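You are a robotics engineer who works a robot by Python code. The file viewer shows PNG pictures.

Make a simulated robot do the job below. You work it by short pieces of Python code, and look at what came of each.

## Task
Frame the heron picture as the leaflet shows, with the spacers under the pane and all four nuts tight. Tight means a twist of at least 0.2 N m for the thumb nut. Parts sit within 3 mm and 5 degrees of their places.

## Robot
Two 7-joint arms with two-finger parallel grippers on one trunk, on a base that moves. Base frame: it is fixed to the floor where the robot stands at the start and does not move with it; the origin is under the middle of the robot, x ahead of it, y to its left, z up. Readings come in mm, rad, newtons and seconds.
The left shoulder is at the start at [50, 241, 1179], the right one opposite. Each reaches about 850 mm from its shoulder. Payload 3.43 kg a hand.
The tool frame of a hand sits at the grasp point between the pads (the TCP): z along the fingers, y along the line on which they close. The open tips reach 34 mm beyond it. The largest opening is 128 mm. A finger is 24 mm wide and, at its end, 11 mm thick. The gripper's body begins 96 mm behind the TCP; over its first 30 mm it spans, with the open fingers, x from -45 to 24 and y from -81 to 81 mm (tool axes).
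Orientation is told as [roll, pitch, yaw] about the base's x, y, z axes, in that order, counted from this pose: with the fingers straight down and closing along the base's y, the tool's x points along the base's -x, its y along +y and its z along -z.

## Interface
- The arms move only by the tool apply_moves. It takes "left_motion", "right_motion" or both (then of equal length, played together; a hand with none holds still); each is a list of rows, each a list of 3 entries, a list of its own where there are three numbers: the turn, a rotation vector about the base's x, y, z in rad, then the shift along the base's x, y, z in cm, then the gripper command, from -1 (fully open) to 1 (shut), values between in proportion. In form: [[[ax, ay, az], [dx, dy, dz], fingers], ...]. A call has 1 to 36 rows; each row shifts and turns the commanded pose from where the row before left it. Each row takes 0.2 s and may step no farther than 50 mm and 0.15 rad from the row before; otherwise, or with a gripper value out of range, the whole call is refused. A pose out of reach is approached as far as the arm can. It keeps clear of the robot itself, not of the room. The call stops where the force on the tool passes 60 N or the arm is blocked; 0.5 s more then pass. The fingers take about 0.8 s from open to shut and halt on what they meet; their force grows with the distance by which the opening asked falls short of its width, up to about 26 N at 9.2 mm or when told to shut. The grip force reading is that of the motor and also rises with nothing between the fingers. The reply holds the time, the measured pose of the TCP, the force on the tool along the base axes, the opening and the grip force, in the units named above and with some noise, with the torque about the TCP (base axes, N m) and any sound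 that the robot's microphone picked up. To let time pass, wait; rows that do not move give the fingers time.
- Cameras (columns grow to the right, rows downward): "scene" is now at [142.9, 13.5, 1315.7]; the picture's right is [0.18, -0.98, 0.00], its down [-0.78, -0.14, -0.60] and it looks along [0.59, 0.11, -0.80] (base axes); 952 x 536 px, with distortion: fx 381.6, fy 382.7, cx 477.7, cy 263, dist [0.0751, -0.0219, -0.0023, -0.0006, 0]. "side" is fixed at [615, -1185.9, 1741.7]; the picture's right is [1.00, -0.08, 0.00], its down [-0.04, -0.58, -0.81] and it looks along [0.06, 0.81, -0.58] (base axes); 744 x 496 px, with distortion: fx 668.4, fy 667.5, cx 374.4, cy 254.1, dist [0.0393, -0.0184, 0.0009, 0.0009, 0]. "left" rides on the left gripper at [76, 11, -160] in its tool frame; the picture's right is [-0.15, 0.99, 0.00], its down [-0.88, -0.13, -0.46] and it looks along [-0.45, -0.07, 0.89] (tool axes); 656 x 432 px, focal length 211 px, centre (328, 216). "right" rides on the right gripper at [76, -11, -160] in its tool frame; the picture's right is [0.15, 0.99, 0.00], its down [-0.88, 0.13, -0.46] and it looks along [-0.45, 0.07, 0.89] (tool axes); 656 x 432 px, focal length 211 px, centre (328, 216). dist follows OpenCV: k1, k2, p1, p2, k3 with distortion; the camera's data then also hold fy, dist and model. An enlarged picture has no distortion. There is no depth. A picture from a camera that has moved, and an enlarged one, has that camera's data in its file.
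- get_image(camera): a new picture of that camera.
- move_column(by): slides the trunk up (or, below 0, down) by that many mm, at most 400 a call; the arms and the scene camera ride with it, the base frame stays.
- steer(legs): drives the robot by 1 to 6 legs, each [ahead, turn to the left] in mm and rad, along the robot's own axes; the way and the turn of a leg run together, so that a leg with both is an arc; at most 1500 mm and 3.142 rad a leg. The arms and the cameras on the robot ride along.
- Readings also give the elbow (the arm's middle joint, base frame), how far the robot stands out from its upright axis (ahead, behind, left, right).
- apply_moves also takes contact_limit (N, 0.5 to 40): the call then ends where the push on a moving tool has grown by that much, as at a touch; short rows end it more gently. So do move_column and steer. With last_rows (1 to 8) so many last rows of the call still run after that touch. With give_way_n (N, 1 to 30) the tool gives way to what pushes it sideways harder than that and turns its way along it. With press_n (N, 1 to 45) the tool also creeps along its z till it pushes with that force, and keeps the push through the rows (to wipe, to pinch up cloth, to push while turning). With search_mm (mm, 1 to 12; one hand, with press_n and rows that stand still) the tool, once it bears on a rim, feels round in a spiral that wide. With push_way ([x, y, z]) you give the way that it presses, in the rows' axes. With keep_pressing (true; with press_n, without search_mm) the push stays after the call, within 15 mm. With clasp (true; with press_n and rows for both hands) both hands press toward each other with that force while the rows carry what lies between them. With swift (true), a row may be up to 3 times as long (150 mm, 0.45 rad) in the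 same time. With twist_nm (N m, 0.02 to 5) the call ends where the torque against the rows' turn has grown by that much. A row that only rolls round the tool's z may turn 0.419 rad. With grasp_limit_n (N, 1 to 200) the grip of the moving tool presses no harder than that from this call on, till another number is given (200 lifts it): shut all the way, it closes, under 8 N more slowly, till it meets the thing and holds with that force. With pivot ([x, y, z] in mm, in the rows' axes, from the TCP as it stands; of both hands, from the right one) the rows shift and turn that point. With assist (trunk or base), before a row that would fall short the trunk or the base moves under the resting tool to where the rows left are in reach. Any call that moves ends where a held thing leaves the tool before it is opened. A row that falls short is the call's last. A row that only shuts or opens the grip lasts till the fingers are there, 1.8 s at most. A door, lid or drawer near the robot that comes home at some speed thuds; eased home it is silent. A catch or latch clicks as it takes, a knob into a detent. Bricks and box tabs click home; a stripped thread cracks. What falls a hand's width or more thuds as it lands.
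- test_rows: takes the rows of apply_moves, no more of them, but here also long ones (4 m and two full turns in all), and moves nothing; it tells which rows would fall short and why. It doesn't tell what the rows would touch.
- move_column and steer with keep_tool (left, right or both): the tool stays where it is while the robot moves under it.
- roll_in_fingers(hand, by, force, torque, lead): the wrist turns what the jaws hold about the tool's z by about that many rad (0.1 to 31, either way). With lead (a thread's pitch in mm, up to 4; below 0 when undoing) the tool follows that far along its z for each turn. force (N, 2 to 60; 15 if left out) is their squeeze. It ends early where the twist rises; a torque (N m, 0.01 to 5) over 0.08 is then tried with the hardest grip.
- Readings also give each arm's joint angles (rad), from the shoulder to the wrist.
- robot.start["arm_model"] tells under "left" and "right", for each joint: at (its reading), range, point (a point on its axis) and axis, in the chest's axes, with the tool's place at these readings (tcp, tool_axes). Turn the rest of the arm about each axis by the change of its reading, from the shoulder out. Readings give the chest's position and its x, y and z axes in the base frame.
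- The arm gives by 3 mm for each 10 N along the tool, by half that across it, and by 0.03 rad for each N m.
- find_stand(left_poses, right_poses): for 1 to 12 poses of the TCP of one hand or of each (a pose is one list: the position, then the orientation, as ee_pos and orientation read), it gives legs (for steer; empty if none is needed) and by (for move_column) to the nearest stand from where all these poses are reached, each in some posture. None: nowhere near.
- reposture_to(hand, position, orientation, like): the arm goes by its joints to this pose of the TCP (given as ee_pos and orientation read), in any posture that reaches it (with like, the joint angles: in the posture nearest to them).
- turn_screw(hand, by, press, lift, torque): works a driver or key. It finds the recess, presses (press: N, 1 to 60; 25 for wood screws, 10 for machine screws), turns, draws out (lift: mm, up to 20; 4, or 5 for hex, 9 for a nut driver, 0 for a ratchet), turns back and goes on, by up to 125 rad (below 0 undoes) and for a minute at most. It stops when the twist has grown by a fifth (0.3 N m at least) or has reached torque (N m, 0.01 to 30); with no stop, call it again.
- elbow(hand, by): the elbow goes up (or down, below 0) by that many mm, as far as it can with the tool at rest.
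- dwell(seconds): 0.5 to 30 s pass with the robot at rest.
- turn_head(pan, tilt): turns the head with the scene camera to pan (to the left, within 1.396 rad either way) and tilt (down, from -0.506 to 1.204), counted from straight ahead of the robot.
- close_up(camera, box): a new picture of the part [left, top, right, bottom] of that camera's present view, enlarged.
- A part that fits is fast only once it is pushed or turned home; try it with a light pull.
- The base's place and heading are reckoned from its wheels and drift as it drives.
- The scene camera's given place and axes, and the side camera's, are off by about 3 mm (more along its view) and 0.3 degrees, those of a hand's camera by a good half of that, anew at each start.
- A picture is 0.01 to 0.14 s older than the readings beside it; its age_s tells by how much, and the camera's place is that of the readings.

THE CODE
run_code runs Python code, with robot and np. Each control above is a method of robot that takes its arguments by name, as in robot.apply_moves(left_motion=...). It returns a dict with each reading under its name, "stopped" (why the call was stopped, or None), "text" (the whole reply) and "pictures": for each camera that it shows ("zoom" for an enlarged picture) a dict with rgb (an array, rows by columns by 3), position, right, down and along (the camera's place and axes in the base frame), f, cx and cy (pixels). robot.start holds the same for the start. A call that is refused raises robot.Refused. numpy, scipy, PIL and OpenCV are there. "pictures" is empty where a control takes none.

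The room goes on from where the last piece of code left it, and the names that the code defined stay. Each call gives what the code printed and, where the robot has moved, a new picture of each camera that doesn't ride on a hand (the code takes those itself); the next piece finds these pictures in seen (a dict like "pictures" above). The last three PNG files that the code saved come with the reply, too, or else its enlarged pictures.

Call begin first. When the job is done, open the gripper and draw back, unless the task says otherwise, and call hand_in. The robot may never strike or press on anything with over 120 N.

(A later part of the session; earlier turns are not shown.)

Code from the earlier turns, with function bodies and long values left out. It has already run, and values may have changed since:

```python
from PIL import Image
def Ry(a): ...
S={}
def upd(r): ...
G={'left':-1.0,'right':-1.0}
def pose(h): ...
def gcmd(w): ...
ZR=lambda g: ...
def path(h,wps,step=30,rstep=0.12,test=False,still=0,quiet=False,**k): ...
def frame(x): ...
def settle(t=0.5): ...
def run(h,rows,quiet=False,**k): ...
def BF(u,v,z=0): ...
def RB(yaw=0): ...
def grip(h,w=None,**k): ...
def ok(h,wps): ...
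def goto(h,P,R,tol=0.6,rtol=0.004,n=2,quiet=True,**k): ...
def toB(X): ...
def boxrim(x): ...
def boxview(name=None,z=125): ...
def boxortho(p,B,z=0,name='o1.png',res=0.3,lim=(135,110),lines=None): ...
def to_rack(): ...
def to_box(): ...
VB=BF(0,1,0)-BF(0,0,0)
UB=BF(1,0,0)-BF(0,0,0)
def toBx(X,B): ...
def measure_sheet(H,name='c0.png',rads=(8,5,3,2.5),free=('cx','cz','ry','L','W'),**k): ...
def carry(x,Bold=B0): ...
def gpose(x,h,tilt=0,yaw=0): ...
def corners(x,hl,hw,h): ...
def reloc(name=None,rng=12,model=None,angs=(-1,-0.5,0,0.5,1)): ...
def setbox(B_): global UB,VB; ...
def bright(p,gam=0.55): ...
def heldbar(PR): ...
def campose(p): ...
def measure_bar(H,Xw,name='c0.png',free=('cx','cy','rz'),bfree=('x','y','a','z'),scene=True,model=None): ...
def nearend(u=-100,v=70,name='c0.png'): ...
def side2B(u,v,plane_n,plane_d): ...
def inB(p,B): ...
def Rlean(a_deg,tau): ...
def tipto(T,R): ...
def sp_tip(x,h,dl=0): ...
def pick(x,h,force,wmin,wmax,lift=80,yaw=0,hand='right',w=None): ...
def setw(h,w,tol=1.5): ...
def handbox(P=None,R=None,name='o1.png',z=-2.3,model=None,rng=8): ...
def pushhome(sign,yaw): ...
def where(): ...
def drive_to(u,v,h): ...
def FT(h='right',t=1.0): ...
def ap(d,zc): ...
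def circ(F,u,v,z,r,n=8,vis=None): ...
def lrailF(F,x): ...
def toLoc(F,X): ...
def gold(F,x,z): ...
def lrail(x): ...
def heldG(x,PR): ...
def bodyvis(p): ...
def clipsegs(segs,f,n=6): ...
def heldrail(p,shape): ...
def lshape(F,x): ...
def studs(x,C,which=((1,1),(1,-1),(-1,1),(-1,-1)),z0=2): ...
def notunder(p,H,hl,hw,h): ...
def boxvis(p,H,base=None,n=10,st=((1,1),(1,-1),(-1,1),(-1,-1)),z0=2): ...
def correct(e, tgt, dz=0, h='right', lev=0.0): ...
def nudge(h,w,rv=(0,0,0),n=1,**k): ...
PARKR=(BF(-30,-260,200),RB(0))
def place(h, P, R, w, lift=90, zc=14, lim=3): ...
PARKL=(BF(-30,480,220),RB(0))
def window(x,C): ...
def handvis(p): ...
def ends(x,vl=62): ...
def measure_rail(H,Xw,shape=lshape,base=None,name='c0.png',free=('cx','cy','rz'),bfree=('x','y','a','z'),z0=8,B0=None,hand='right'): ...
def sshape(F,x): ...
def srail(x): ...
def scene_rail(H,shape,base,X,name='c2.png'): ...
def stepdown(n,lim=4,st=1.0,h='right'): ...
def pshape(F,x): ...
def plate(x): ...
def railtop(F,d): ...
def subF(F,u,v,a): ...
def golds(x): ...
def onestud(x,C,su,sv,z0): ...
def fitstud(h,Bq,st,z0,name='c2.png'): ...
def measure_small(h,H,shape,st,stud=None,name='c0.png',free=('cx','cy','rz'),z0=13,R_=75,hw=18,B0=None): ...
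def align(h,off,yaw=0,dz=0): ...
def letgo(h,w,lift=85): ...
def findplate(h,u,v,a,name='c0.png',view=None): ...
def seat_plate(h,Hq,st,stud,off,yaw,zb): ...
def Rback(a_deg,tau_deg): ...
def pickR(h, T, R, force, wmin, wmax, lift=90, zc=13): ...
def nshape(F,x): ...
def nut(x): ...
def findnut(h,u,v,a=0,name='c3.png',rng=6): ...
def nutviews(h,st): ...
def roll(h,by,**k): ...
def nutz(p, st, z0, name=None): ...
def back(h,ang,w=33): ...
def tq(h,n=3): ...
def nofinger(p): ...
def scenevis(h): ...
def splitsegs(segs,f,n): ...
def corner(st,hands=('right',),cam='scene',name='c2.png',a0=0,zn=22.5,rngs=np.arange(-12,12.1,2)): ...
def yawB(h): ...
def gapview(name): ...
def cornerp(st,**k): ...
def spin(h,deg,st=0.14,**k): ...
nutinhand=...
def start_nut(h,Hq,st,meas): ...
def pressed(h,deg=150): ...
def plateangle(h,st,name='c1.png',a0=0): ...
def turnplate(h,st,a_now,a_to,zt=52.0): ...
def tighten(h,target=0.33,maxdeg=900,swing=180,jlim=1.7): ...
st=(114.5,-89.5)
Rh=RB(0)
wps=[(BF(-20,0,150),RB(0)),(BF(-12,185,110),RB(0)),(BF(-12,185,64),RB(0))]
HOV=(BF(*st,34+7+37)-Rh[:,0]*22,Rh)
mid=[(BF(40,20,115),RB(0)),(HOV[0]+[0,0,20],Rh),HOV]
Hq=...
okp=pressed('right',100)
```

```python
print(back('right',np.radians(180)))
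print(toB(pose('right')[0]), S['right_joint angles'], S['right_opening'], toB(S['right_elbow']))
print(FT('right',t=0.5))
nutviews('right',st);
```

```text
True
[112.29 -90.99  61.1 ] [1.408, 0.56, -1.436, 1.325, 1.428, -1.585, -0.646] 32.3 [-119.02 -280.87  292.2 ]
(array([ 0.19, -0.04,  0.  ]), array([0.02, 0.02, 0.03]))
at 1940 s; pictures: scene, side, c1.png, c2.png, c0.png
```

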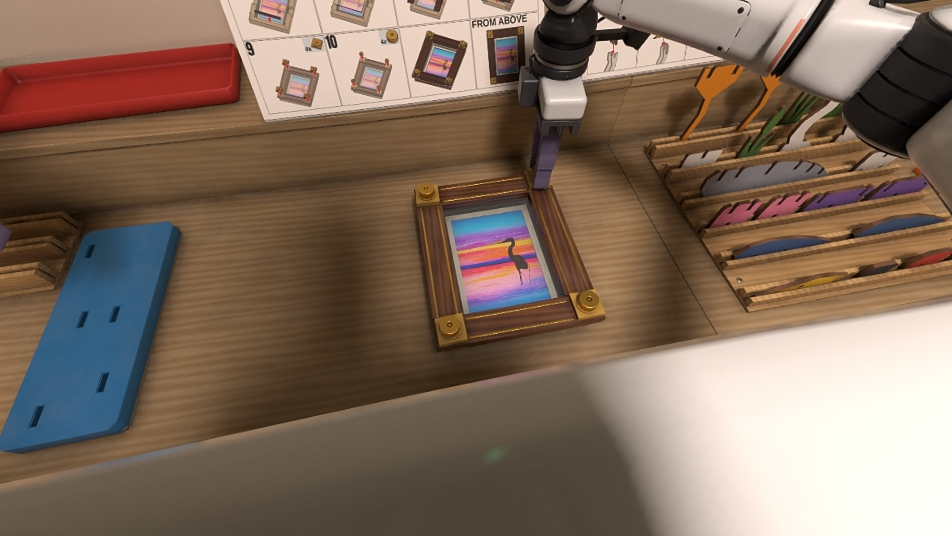

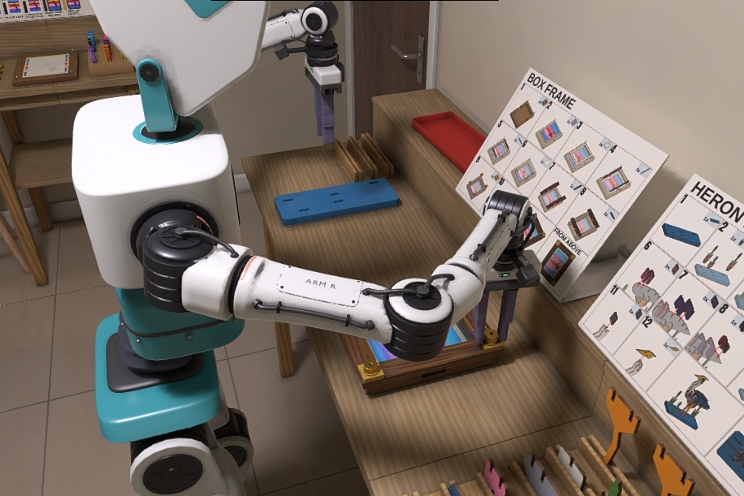

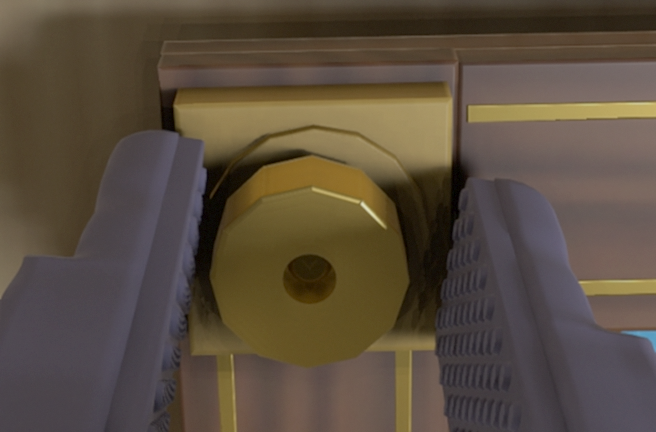

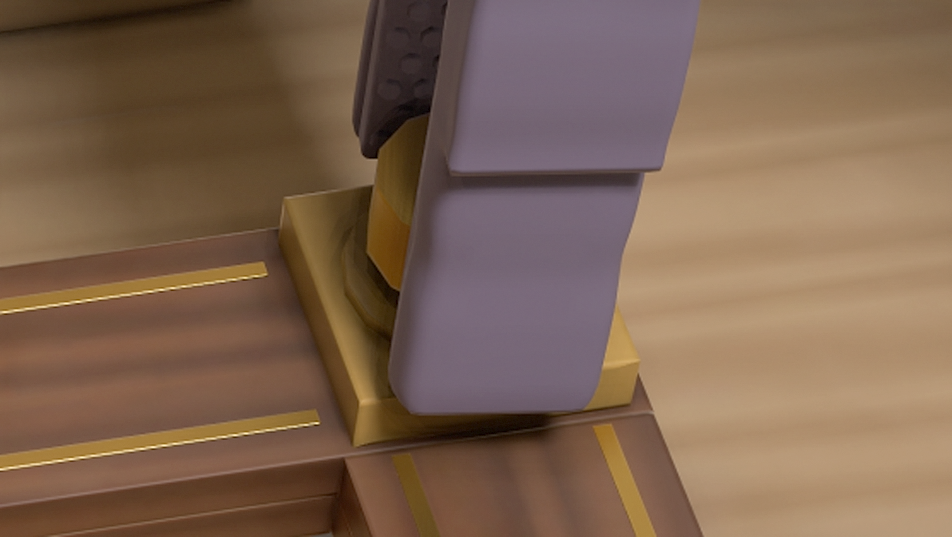

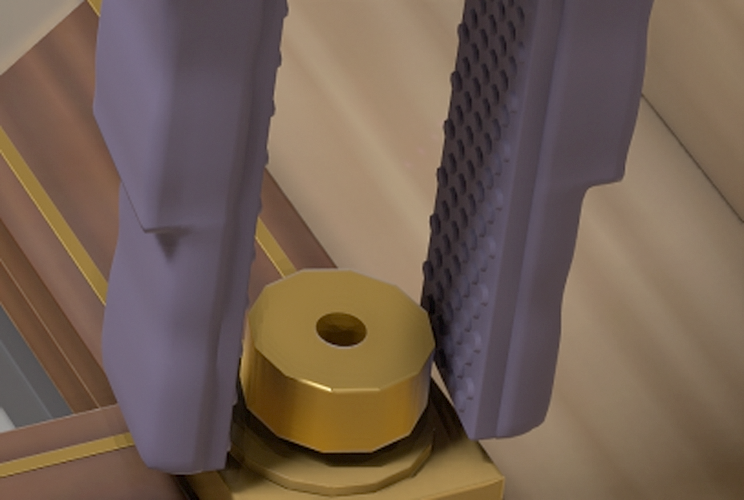

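```python
nudge('right',1.1*UB+np.array([0,0,2.8]),quiet=True); settle()
print(toB(pose('right')[0]), S['right_joint angles'])
r=roll('right',15.708,force=15,lead=1.0,torque=0.08)
print(toB(S['right_elbow']))
nutviews('right',st);
```

```text
[113.68 -89.53  64.2 ] [1.412, 0.557, -1.435, 1.319, 1.429, -1.588, -0.648]
['fingers rolled: 15.708', 'strokes: 6']
t 1990.1 stop: None | pos [905.5, -273.9, 940.2] ori [0.002, 0.005, -1.455] F [-0.4, 0.1, 0.1] T [0.03, 0.01, 0.04] open 35.6 gf 0.0
[113.84 -91.05  61.8 ] [0.97, 0.312, -0.607, 1.323, 0.75, -2.009, 2.274]
[-133.73 -216.71  182.3 ]
at 1990 s; pictures: scene, side, c1.png, c2.png, c0.png
```

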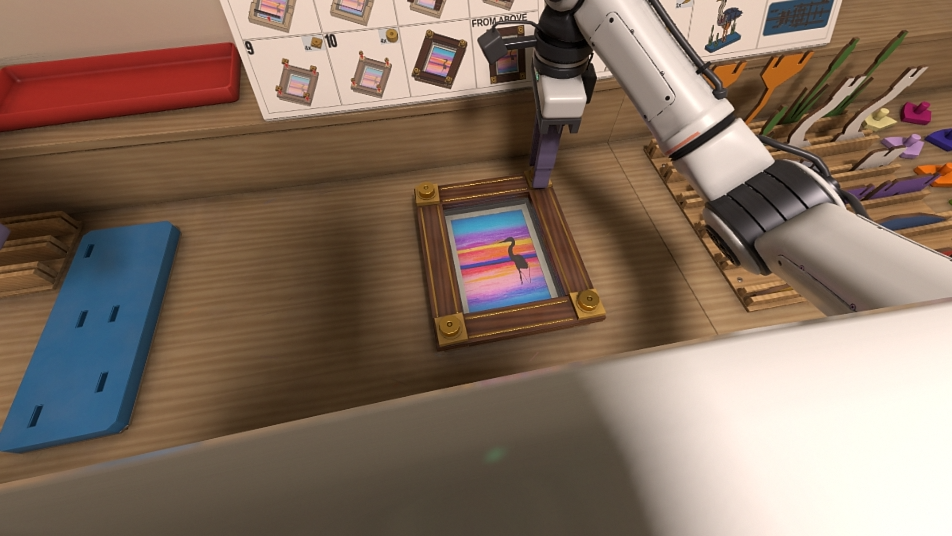

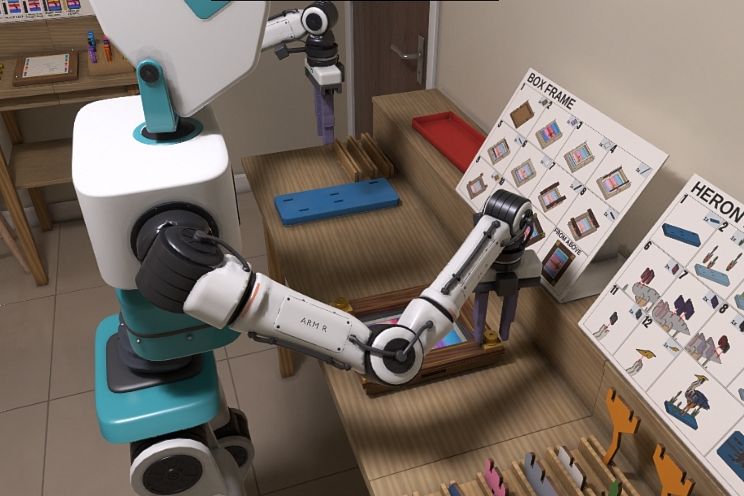

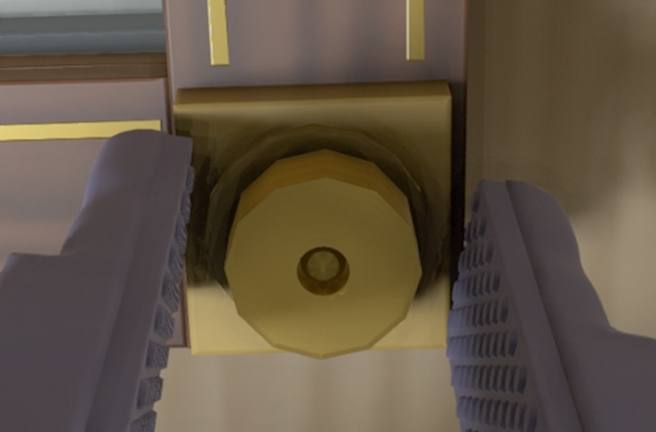

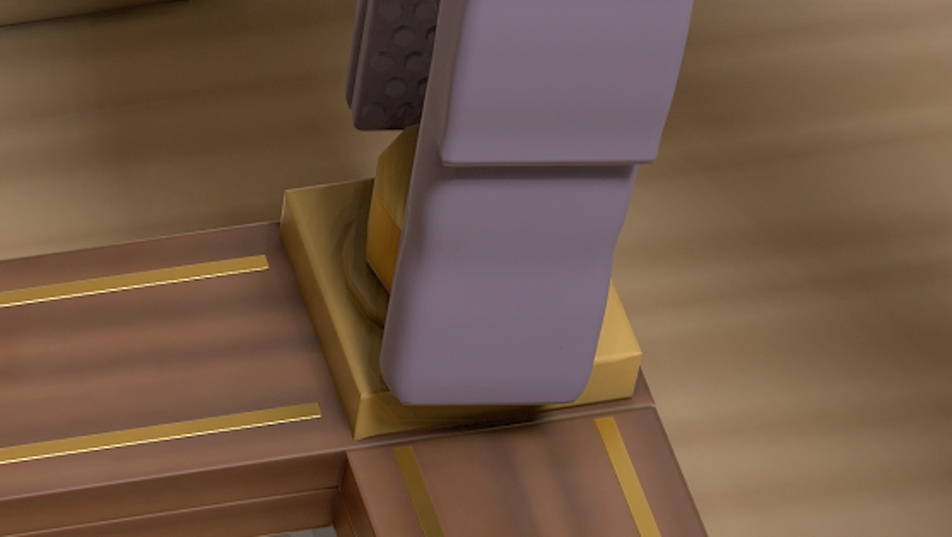

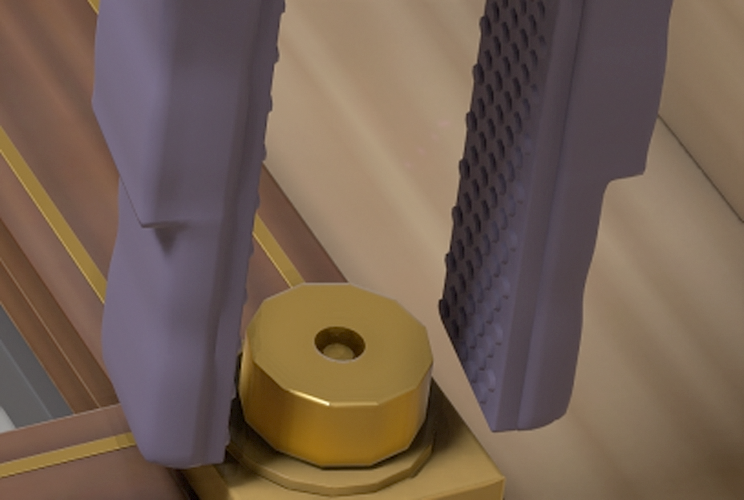

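```python
r=upd(robot.elbow(hand='right',by=90)); print(r['stopped'], toB(pose('right')[0]), toB(S['right_elbow']), S['right_joint angles'])
print(back('right',np.radians(180)))
print(toB(pose('right')[0]), S['right_joint angles'])
nutviews('right',st);
```

```text
None [114.39 -89.96  62.1 ] [-125.49 -278.12  275.7 ] [1.323, 0.545, -1.288, 1.325, 1.328, -1.658, 2.487]
True
[114.11 -90.19  62.  ] [1.395, 0.552, -1.414, 1.312, 1.412, -1.599, -0.651]
at 1998 s; pictures: scene, side, c1.png, c2.png, c0.png
```

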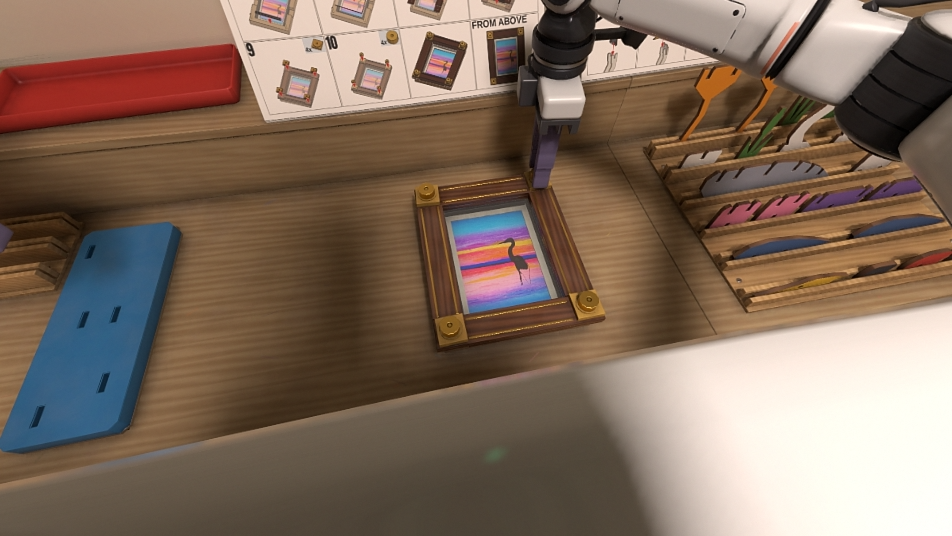

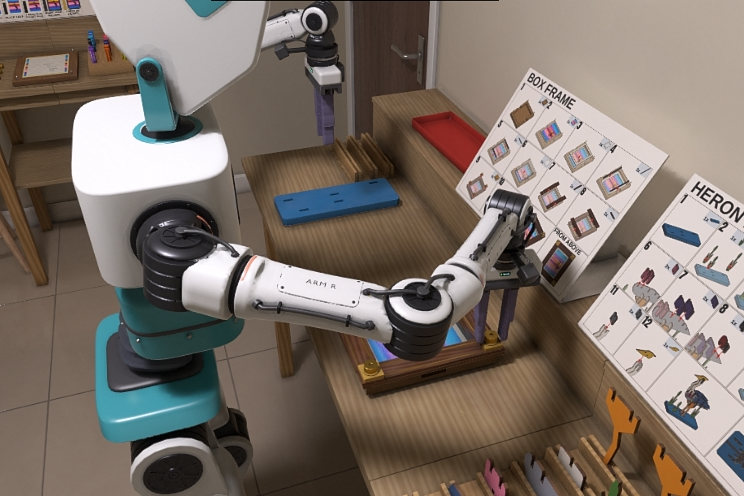

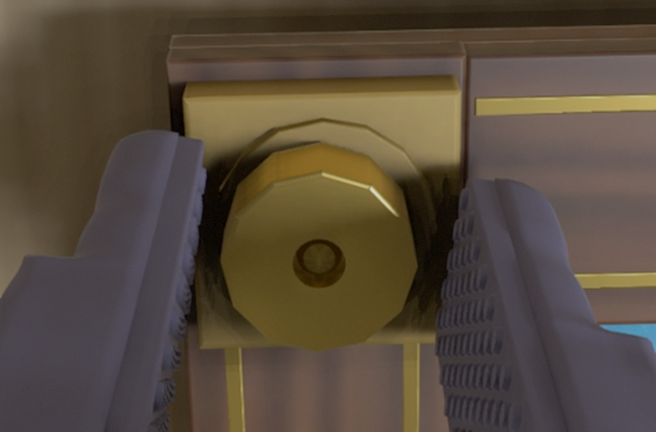

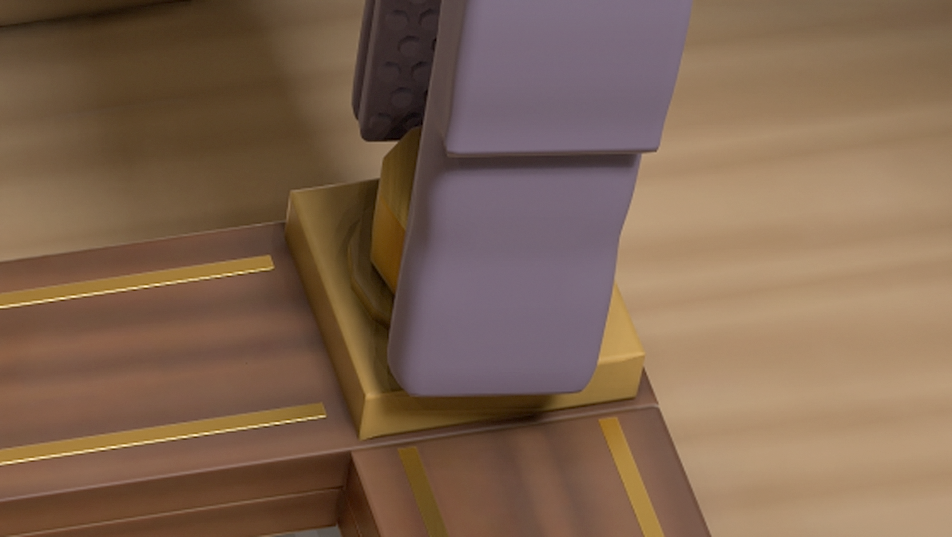

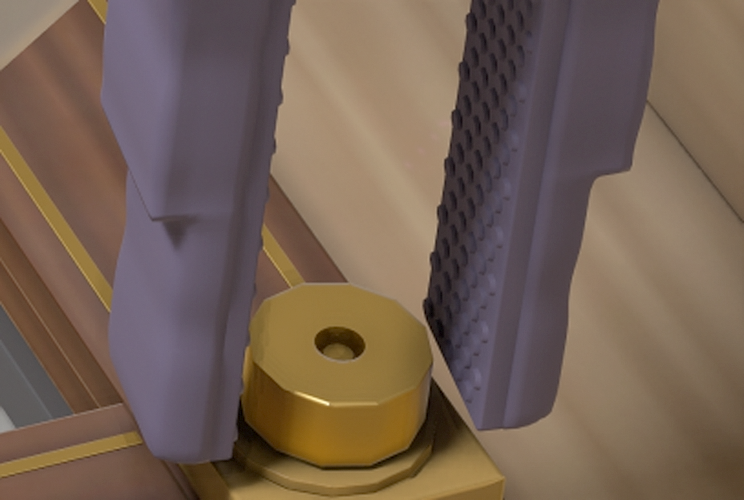

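```python
nudge('right',-0.4*VB+np.array([0,0,-0.3]),quiet=True)
grip('right',grasp_limit_n=200)
log=tighten('right',jlim=2.2)
nutviews('right',st);
```

```text
t 1999.6 stop: None | pos [905.6, -272.8, 939.2] ori [0.006, 0.004, 1.693] F [0.1, -0.4, -0.2] T [0.02, 0.04, -0.01] open 22.2 gf 26.1
[(24, 0.01), (48, 0.02), (72, 0.03), (96, 0.03), (120, 0.04), (144, 0.01), (168, -0.01), 'regrip', (192, -0.03), (216, 0.04), (240, 0.0), (264, 0.0), (288, -0.03), (312, 0.0), (336, 0.04), (360, 0.06), 'regrip', (384, 0.13), (408, 0.15), (432, 0.27), (440, 0.24), (448, 0.24), (456, 0.24), (464, 0.3), (472, 0.26), (480, 0.35), (488, 0.39)]
[112.76 -90.5   60.9 ] 22.5 [1.349, 0.548, -1.337, 1.318, 1.361, -1.634, 1.576] [-121.21 -275.79  282.8 ]
at 2037 s; pictures: scene, side, c1.png, c2.png, c0.png
```

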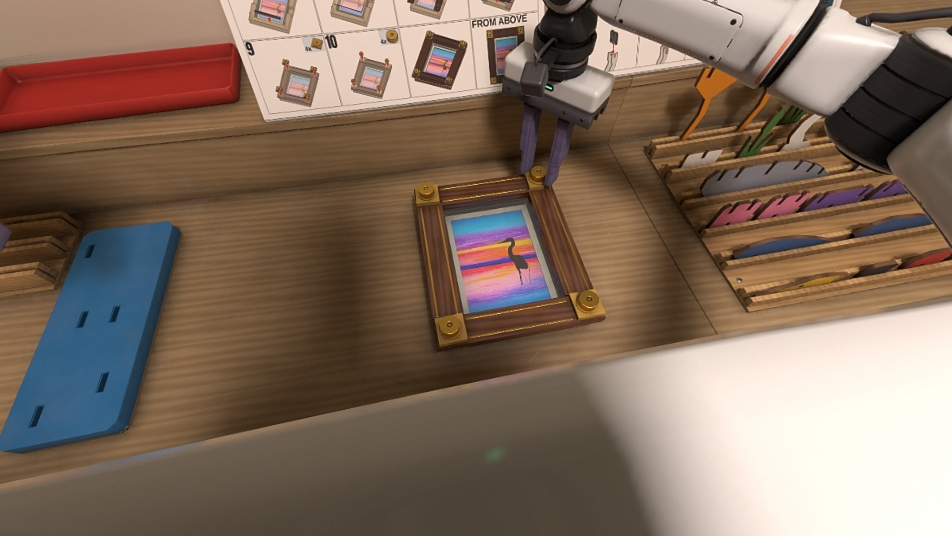

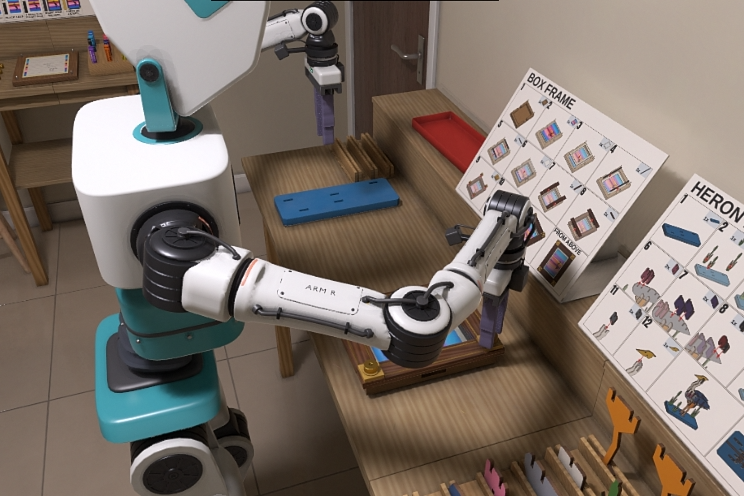

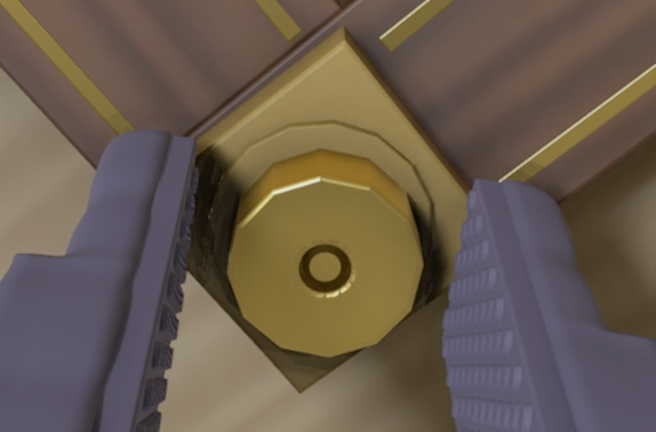

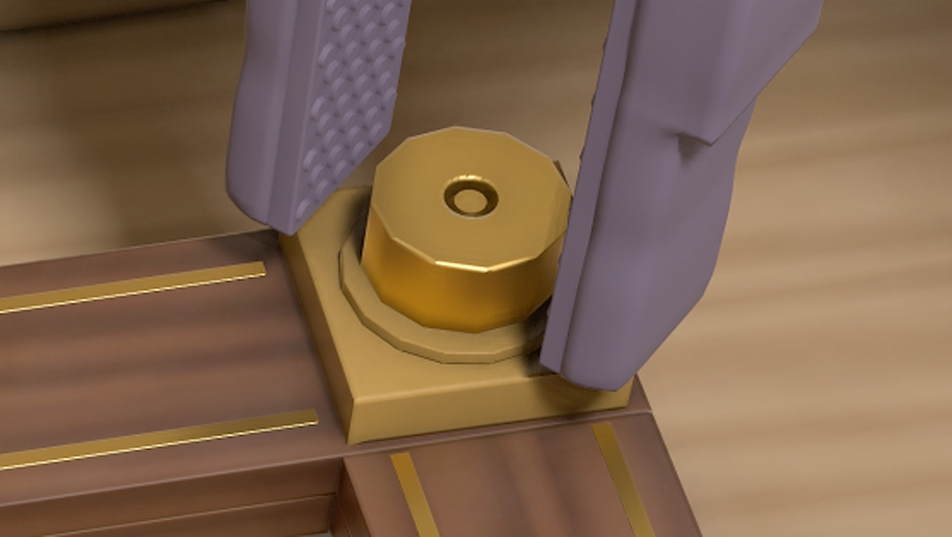

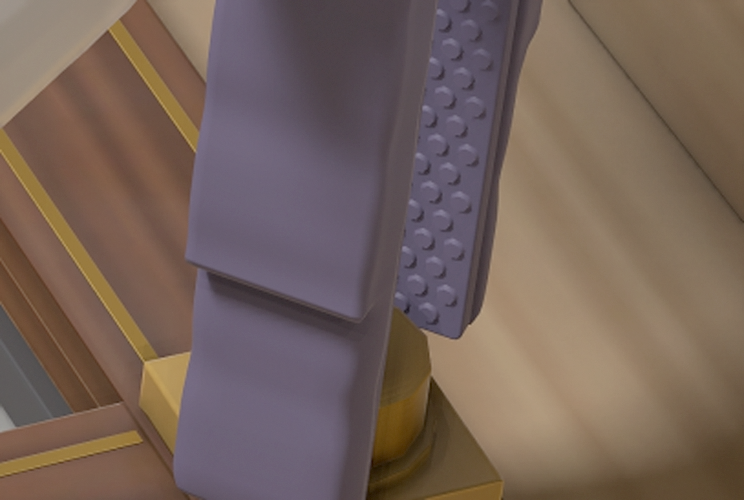

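```python
nudge('right',[0,0,32],n=3,quiet=True); setw('right',70)
print(toB(pose('right')[0]), S['right_orientation'])
```

```text
[114.07 -91.33  94.9 ] [0.003, 0.001, -0.54]
at 2039 s; pictures: scene, side
```

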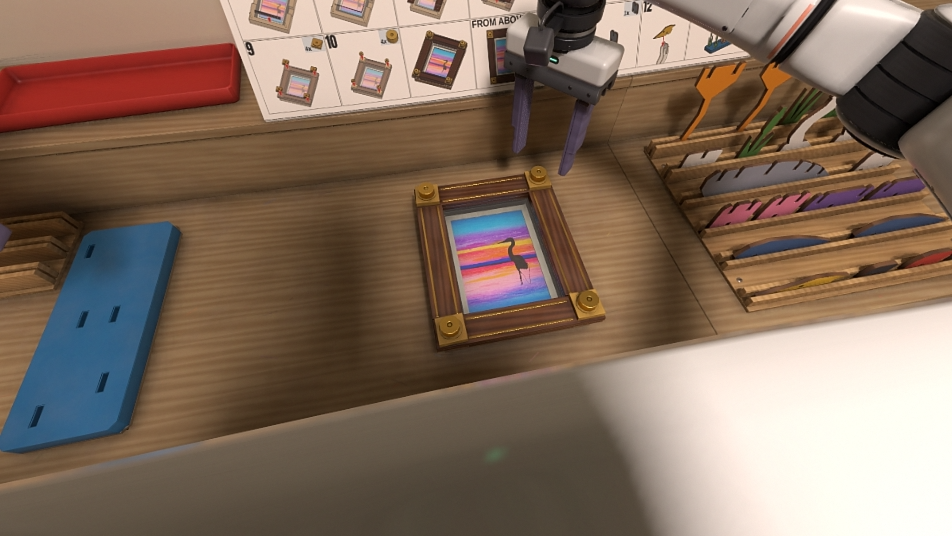

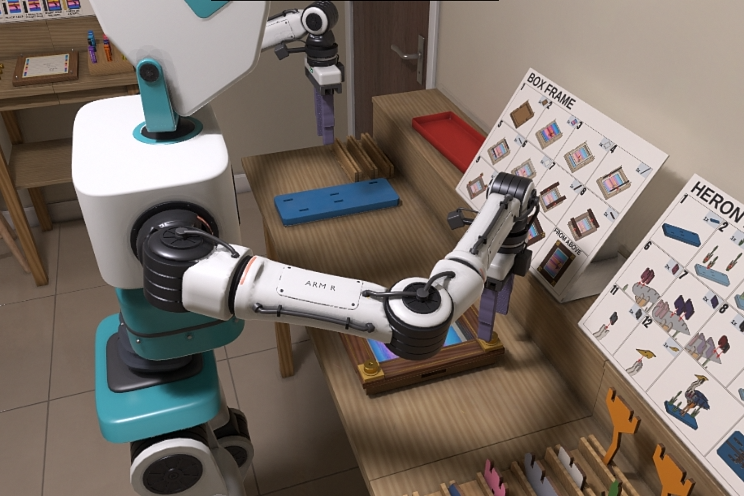

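```python
P=BF(st[0]+22,st[1],92)
if ok('right',[(P,RB(0))]):
    goto('right',P,RB(0),n=1,step=15)
    print(plateangle('right',st))
    print(plateangle('right',st,name='c2.png',a0=-2))
```

```text
(-1.0, array([-0.59,  0.6 ]))
(-1.0, array([-0.59,  0.6 ]))
at 2043 s; pictures: scene, side, c1.png, c2.png
```

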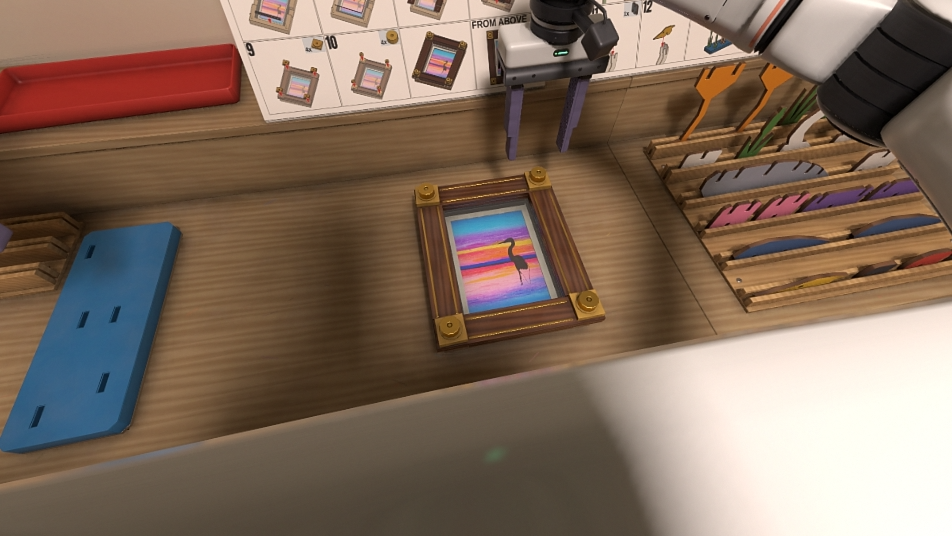

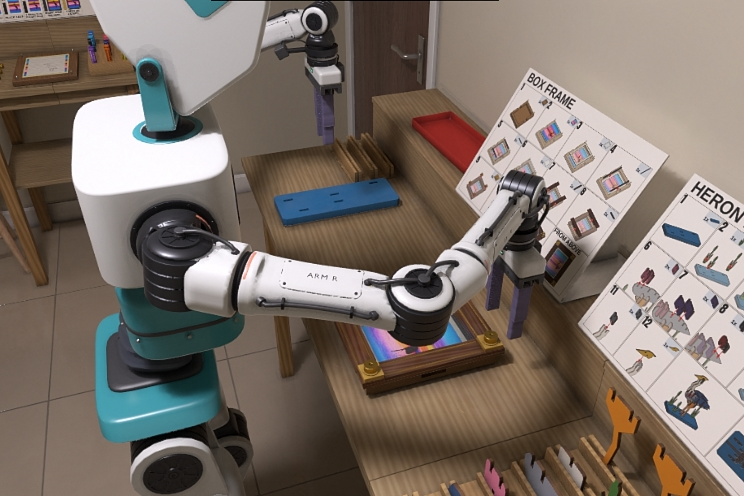

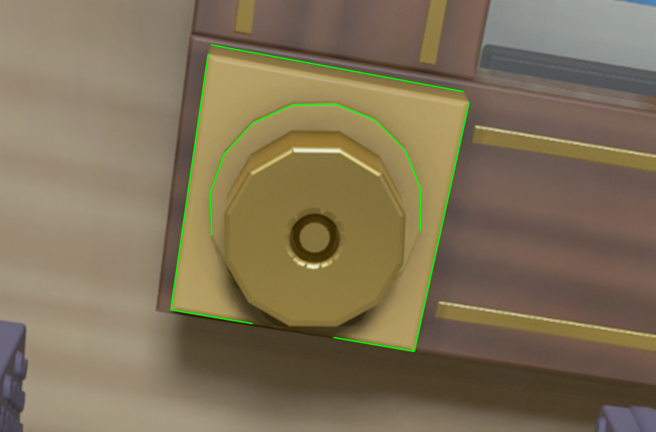

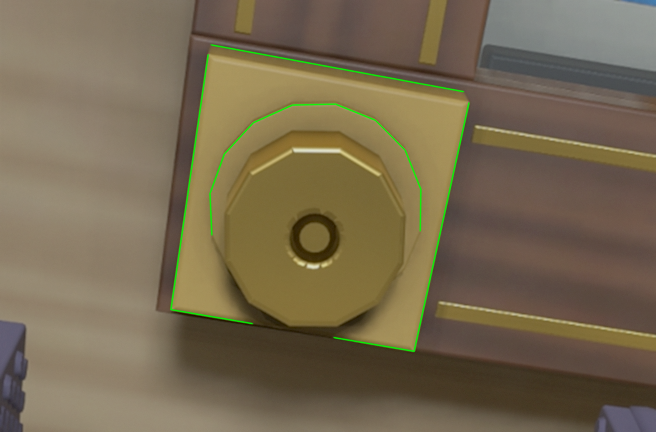

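```python
def overnut(h,st,yaw=0):
    Rn=RB(np.radians(yaw)); Pc,Rc=pose(h); up=Pc.copy(); up[2]=max(Pc[2],BF(0,0,105)[2])
    wps=[(up,Rc),(BF(*st,105),Rn)]
    if not ok(h,wps+[(BF(*st,61),Rn)]): return False
    r=path(h,wps,step=20,quiet=True)
    if r['stopped']: return False
    setw(h,40); goto(h,BF(*st,76),Rn,n=1,step=10)
    print(toB(pose(h)[0]),S[h+'_joint angles'],toB(S[h+'_elbow']))
    nutviews(h,st); return True
st=(-114.5,-89.5)
print(overnut('right',st,0))
```

```text
[-115.05  -89.94   76.2 ] [1.307, 0.956, -1.379, 2.323, 1.445, -1.663, 1.34] [-202.82 -378.28  289.4 ]
True
at 2050 s; pictures: scene, side, c1.png, c2.png, c0.png
```

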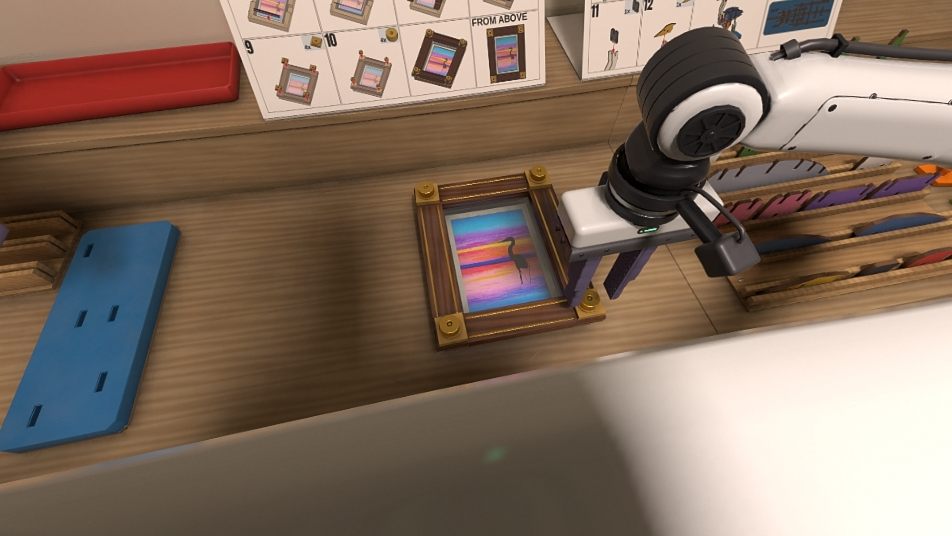

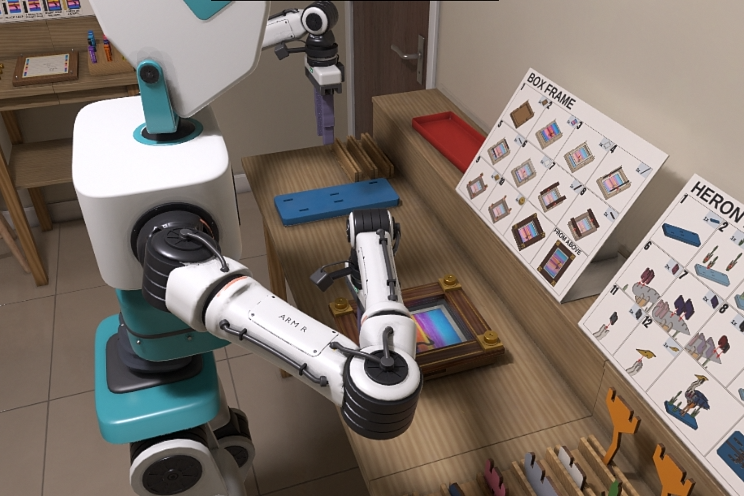

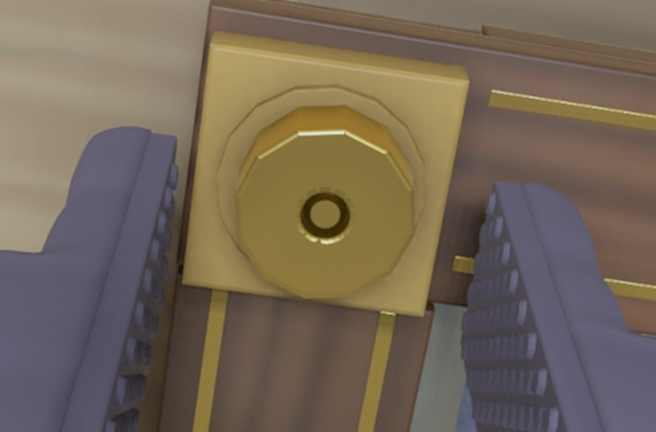

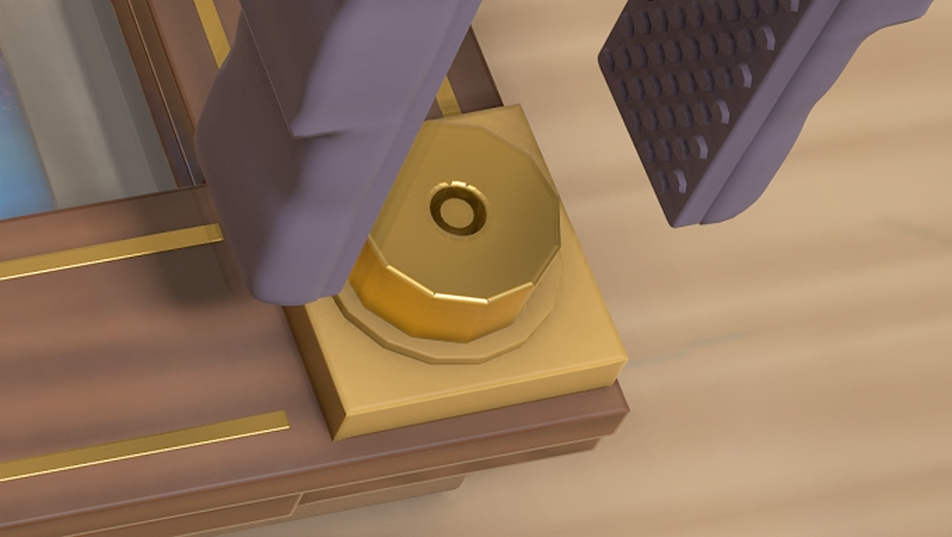

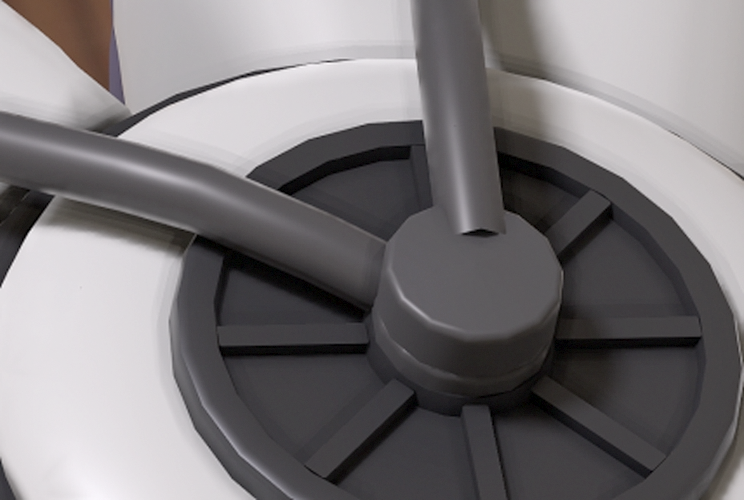

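```python
def trynut(h,st,target=0.29,step=4,maxdeg=40,z=60.5):
    dz=toB(pose(h)[0])[2]-z
    r=nudge(h,[0,0,-dz],n=10,contact_limit=3,quiet=True)
    if r['stopped']: print('touch',r['stopped']); return None
    f0,t0=tq(h,2); a=nutviews(h,st)[0]['rgb']
    grip(h,grasp_limit_n=200,quiet=True); log=[(0,S[h+'_wrist_torque'][2])]; print('open',S[h+'_opening'],'base',f0,t0,'F',S[h+'_mean force'] if h+'_mean force' in S else None)
    tot=0; hi=0
    while tot<maxdeg:
        r=spin(h,-step); tot+=step; last=r[h+'_wrist_torque'][2]; log.append((tot,last))
        hi=hi+1 if last>=target else 0
        if r['stopped'] or hi>=2 or last>target+0.06: break
    run(h,[ZR(gcmd(40))],quiet=True); setw(h,40)
    n=int(np.ceil(np.radians(tot)/0.14)); run(h,[[[0,0,np.radians(tot)/n],[0,0,0],G[h]]]*n,quiet=True,contact_limit=6); settle()
    b=nutviews(h,st)[0]['rgb']; Image.fromarray(np.hstack([a,b])).save('c1.png')
    print(log,toB(pose(h)[0])); return log
trynut('right',st);
```

```text
open 22.7 base [-0.08  0.34  0.02] [-0.01  0.01  0.  ] F [-0.44, 0.23, 0.04]
[(0, 0.08), (4, 0.34), (8, 0.29)] [-115.26  -88.93   59.1 ]
at 2057 s; pictures: scene, side, c2.png, c0.png, c1.png
```

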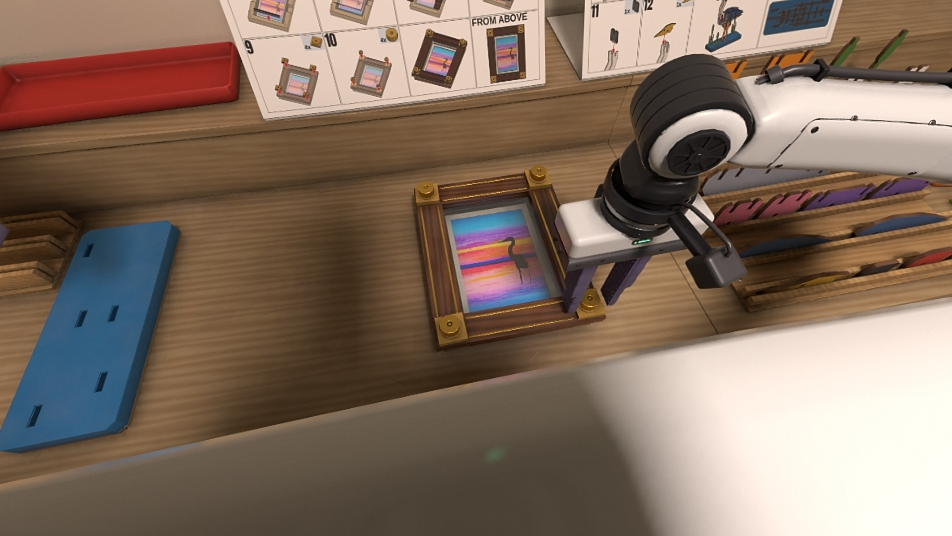

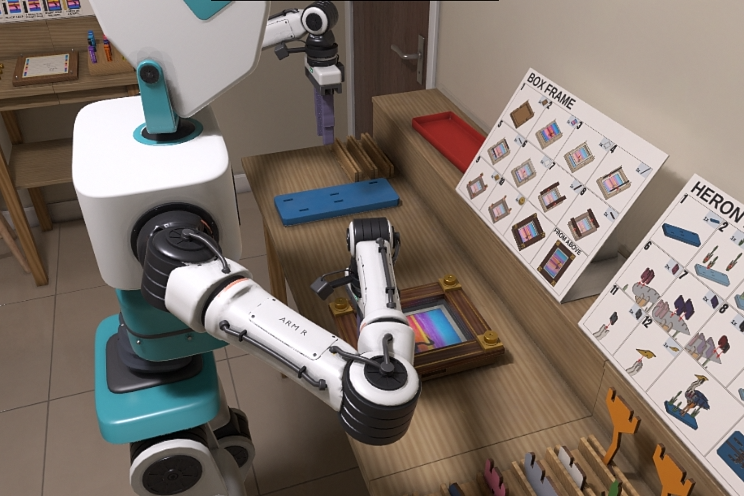

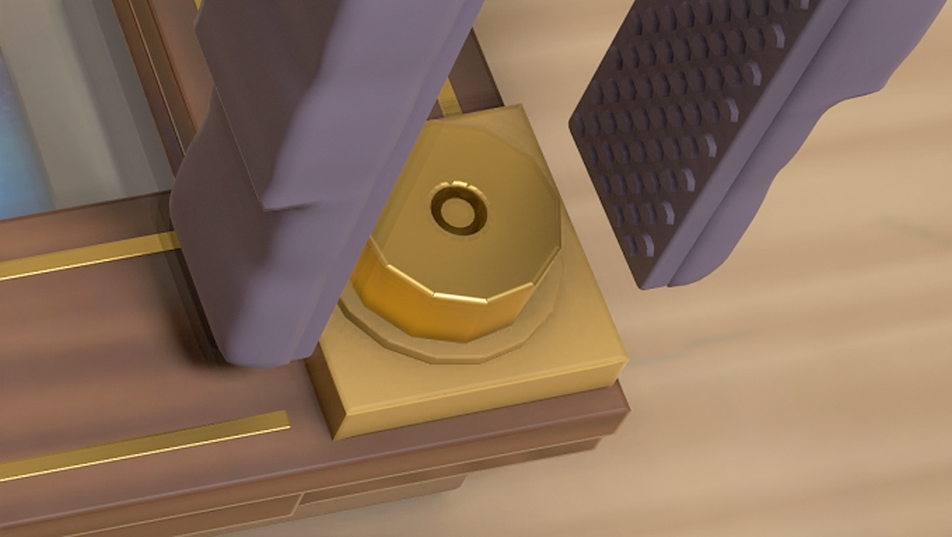

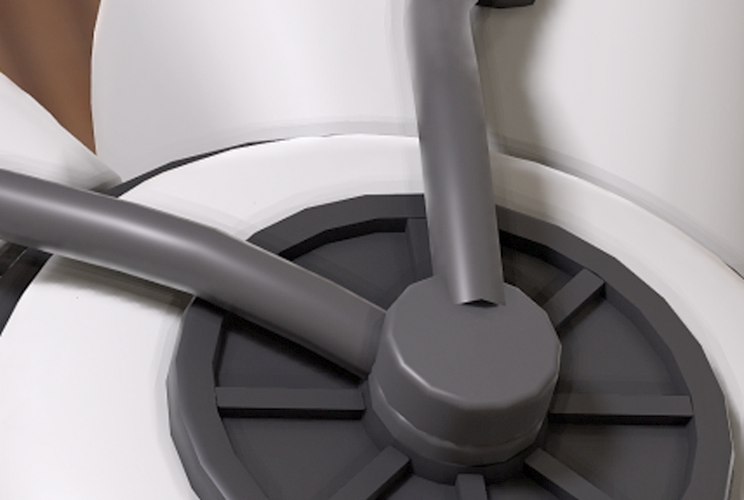

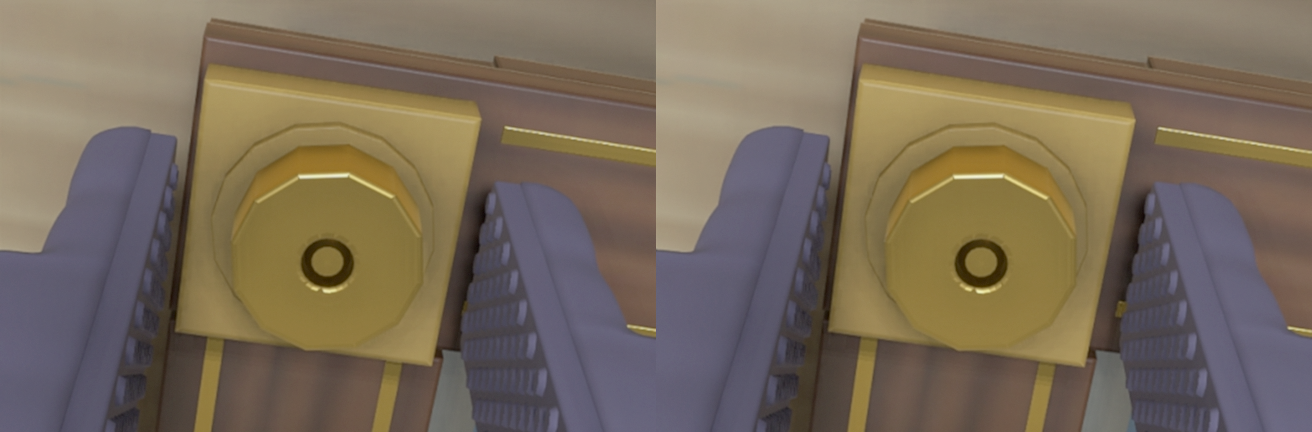

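```python
nudge('right',[0,0,33],n=3,quiet=True); setw('right',70)
goto('right',BF(st[0]+22,st[1],92),RB(0),n=1,step=15)
print(plateangle('right',st,name='c3.png'))
print(PARKR,PARKL)
print(pose('left')[0],S['left_orientation'],S['left_joint angles'])
```

```text
(0.5, array([ 1.49, -0.85]))
(array([ 818.31, -477.94, 1078.4 ]), array([[-0.95, -0.3 ,  0.  ],
       [-0.3 ,  0.95,  0.  ],
       [ 0.  ,  0.  , -1.  ]])) (array([ 598.6 ,  228.69, 1098.4 ]), array([[-0.95, -0.3 ,  0.  ],
       [-0.3 ,  0.95,  0.  ],
       [ 0.  ,  0.  , -1.  ]]))
[ 599.6  229.2 1099.3] [-0.006, 0.004, 0.3] [1.609, 1.223, -1.241, 1.848, 1.695, -1.916, 0.654]
at 2062 s; pictures: scene, side, c3.png
```

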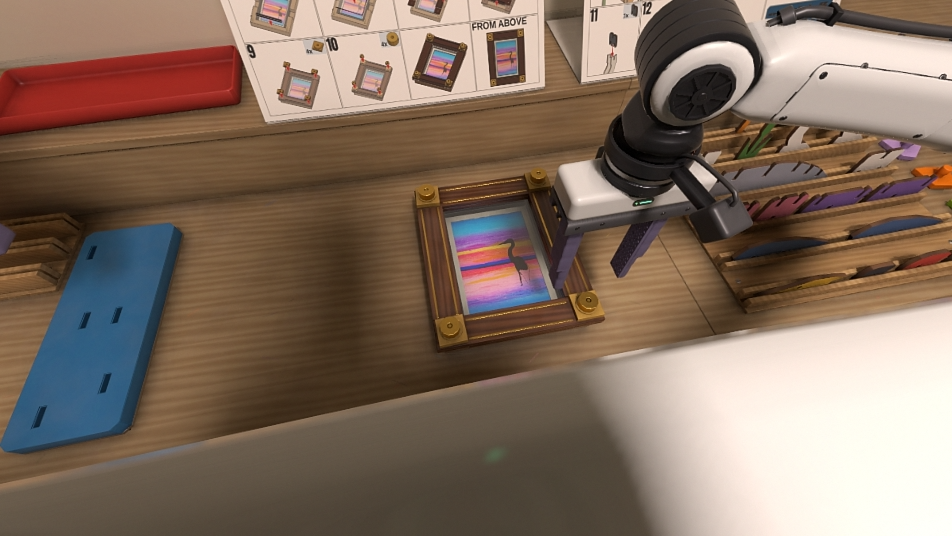

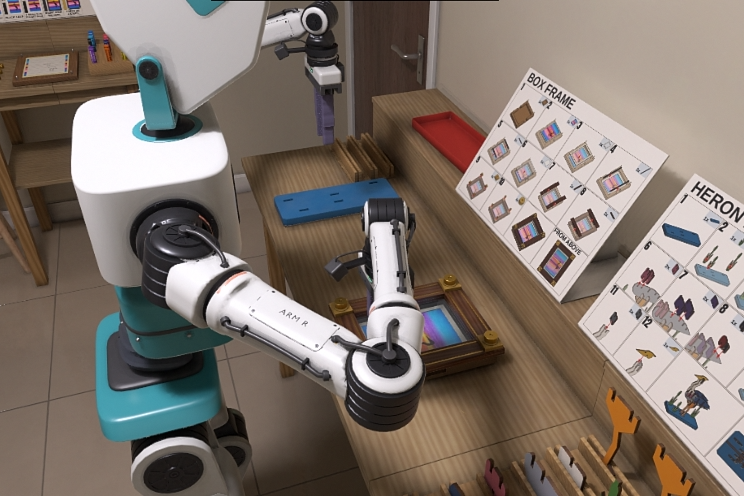

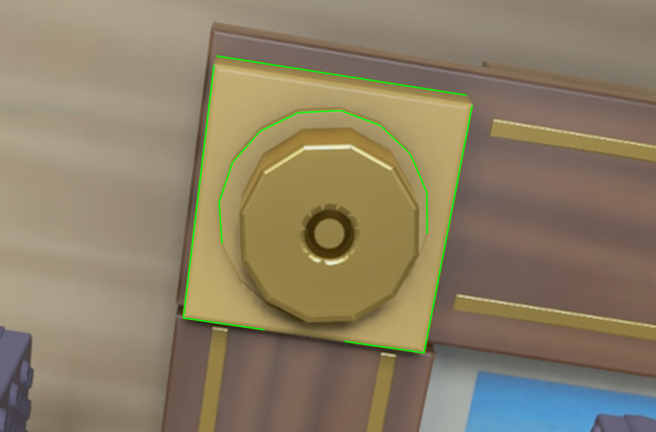

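```python
Pc,Rc=pose('right'); up=Pc.copy(); up[2]=PARKR[0][2]
if ok('right',[(up,Rc),PARKR]):
    r=path('right',[(up,Rc),PARKR],step=25,quiet=True); print(r['stopped'],toB(pose('right')[0]),toB(S['right_elbow']))
st=(-114.5,89.5)
Pm=BF(*st,200)
if ok('left',[(Pm,RB(0)),(BF(*st,61),RB(0))]):
    r=path('left',[(Pm,RB(0))],step=25,quiet=True); print(r['stopped'],toB(pose('left')[0]),toB(S['left_elbow']),S['left_joint angles'])
```

```text
None [ -28.7 -261.2  199.9] [-269.06 -419.89  344.7 ]
None [-113.19   87.82  199.6 ] [-80.99 383.7  388.8 ] [1.71, 0.173, -1.395, 1.885, 1.768, -1.717, 1.744]
at 2069 s; pictures: scene, side
```

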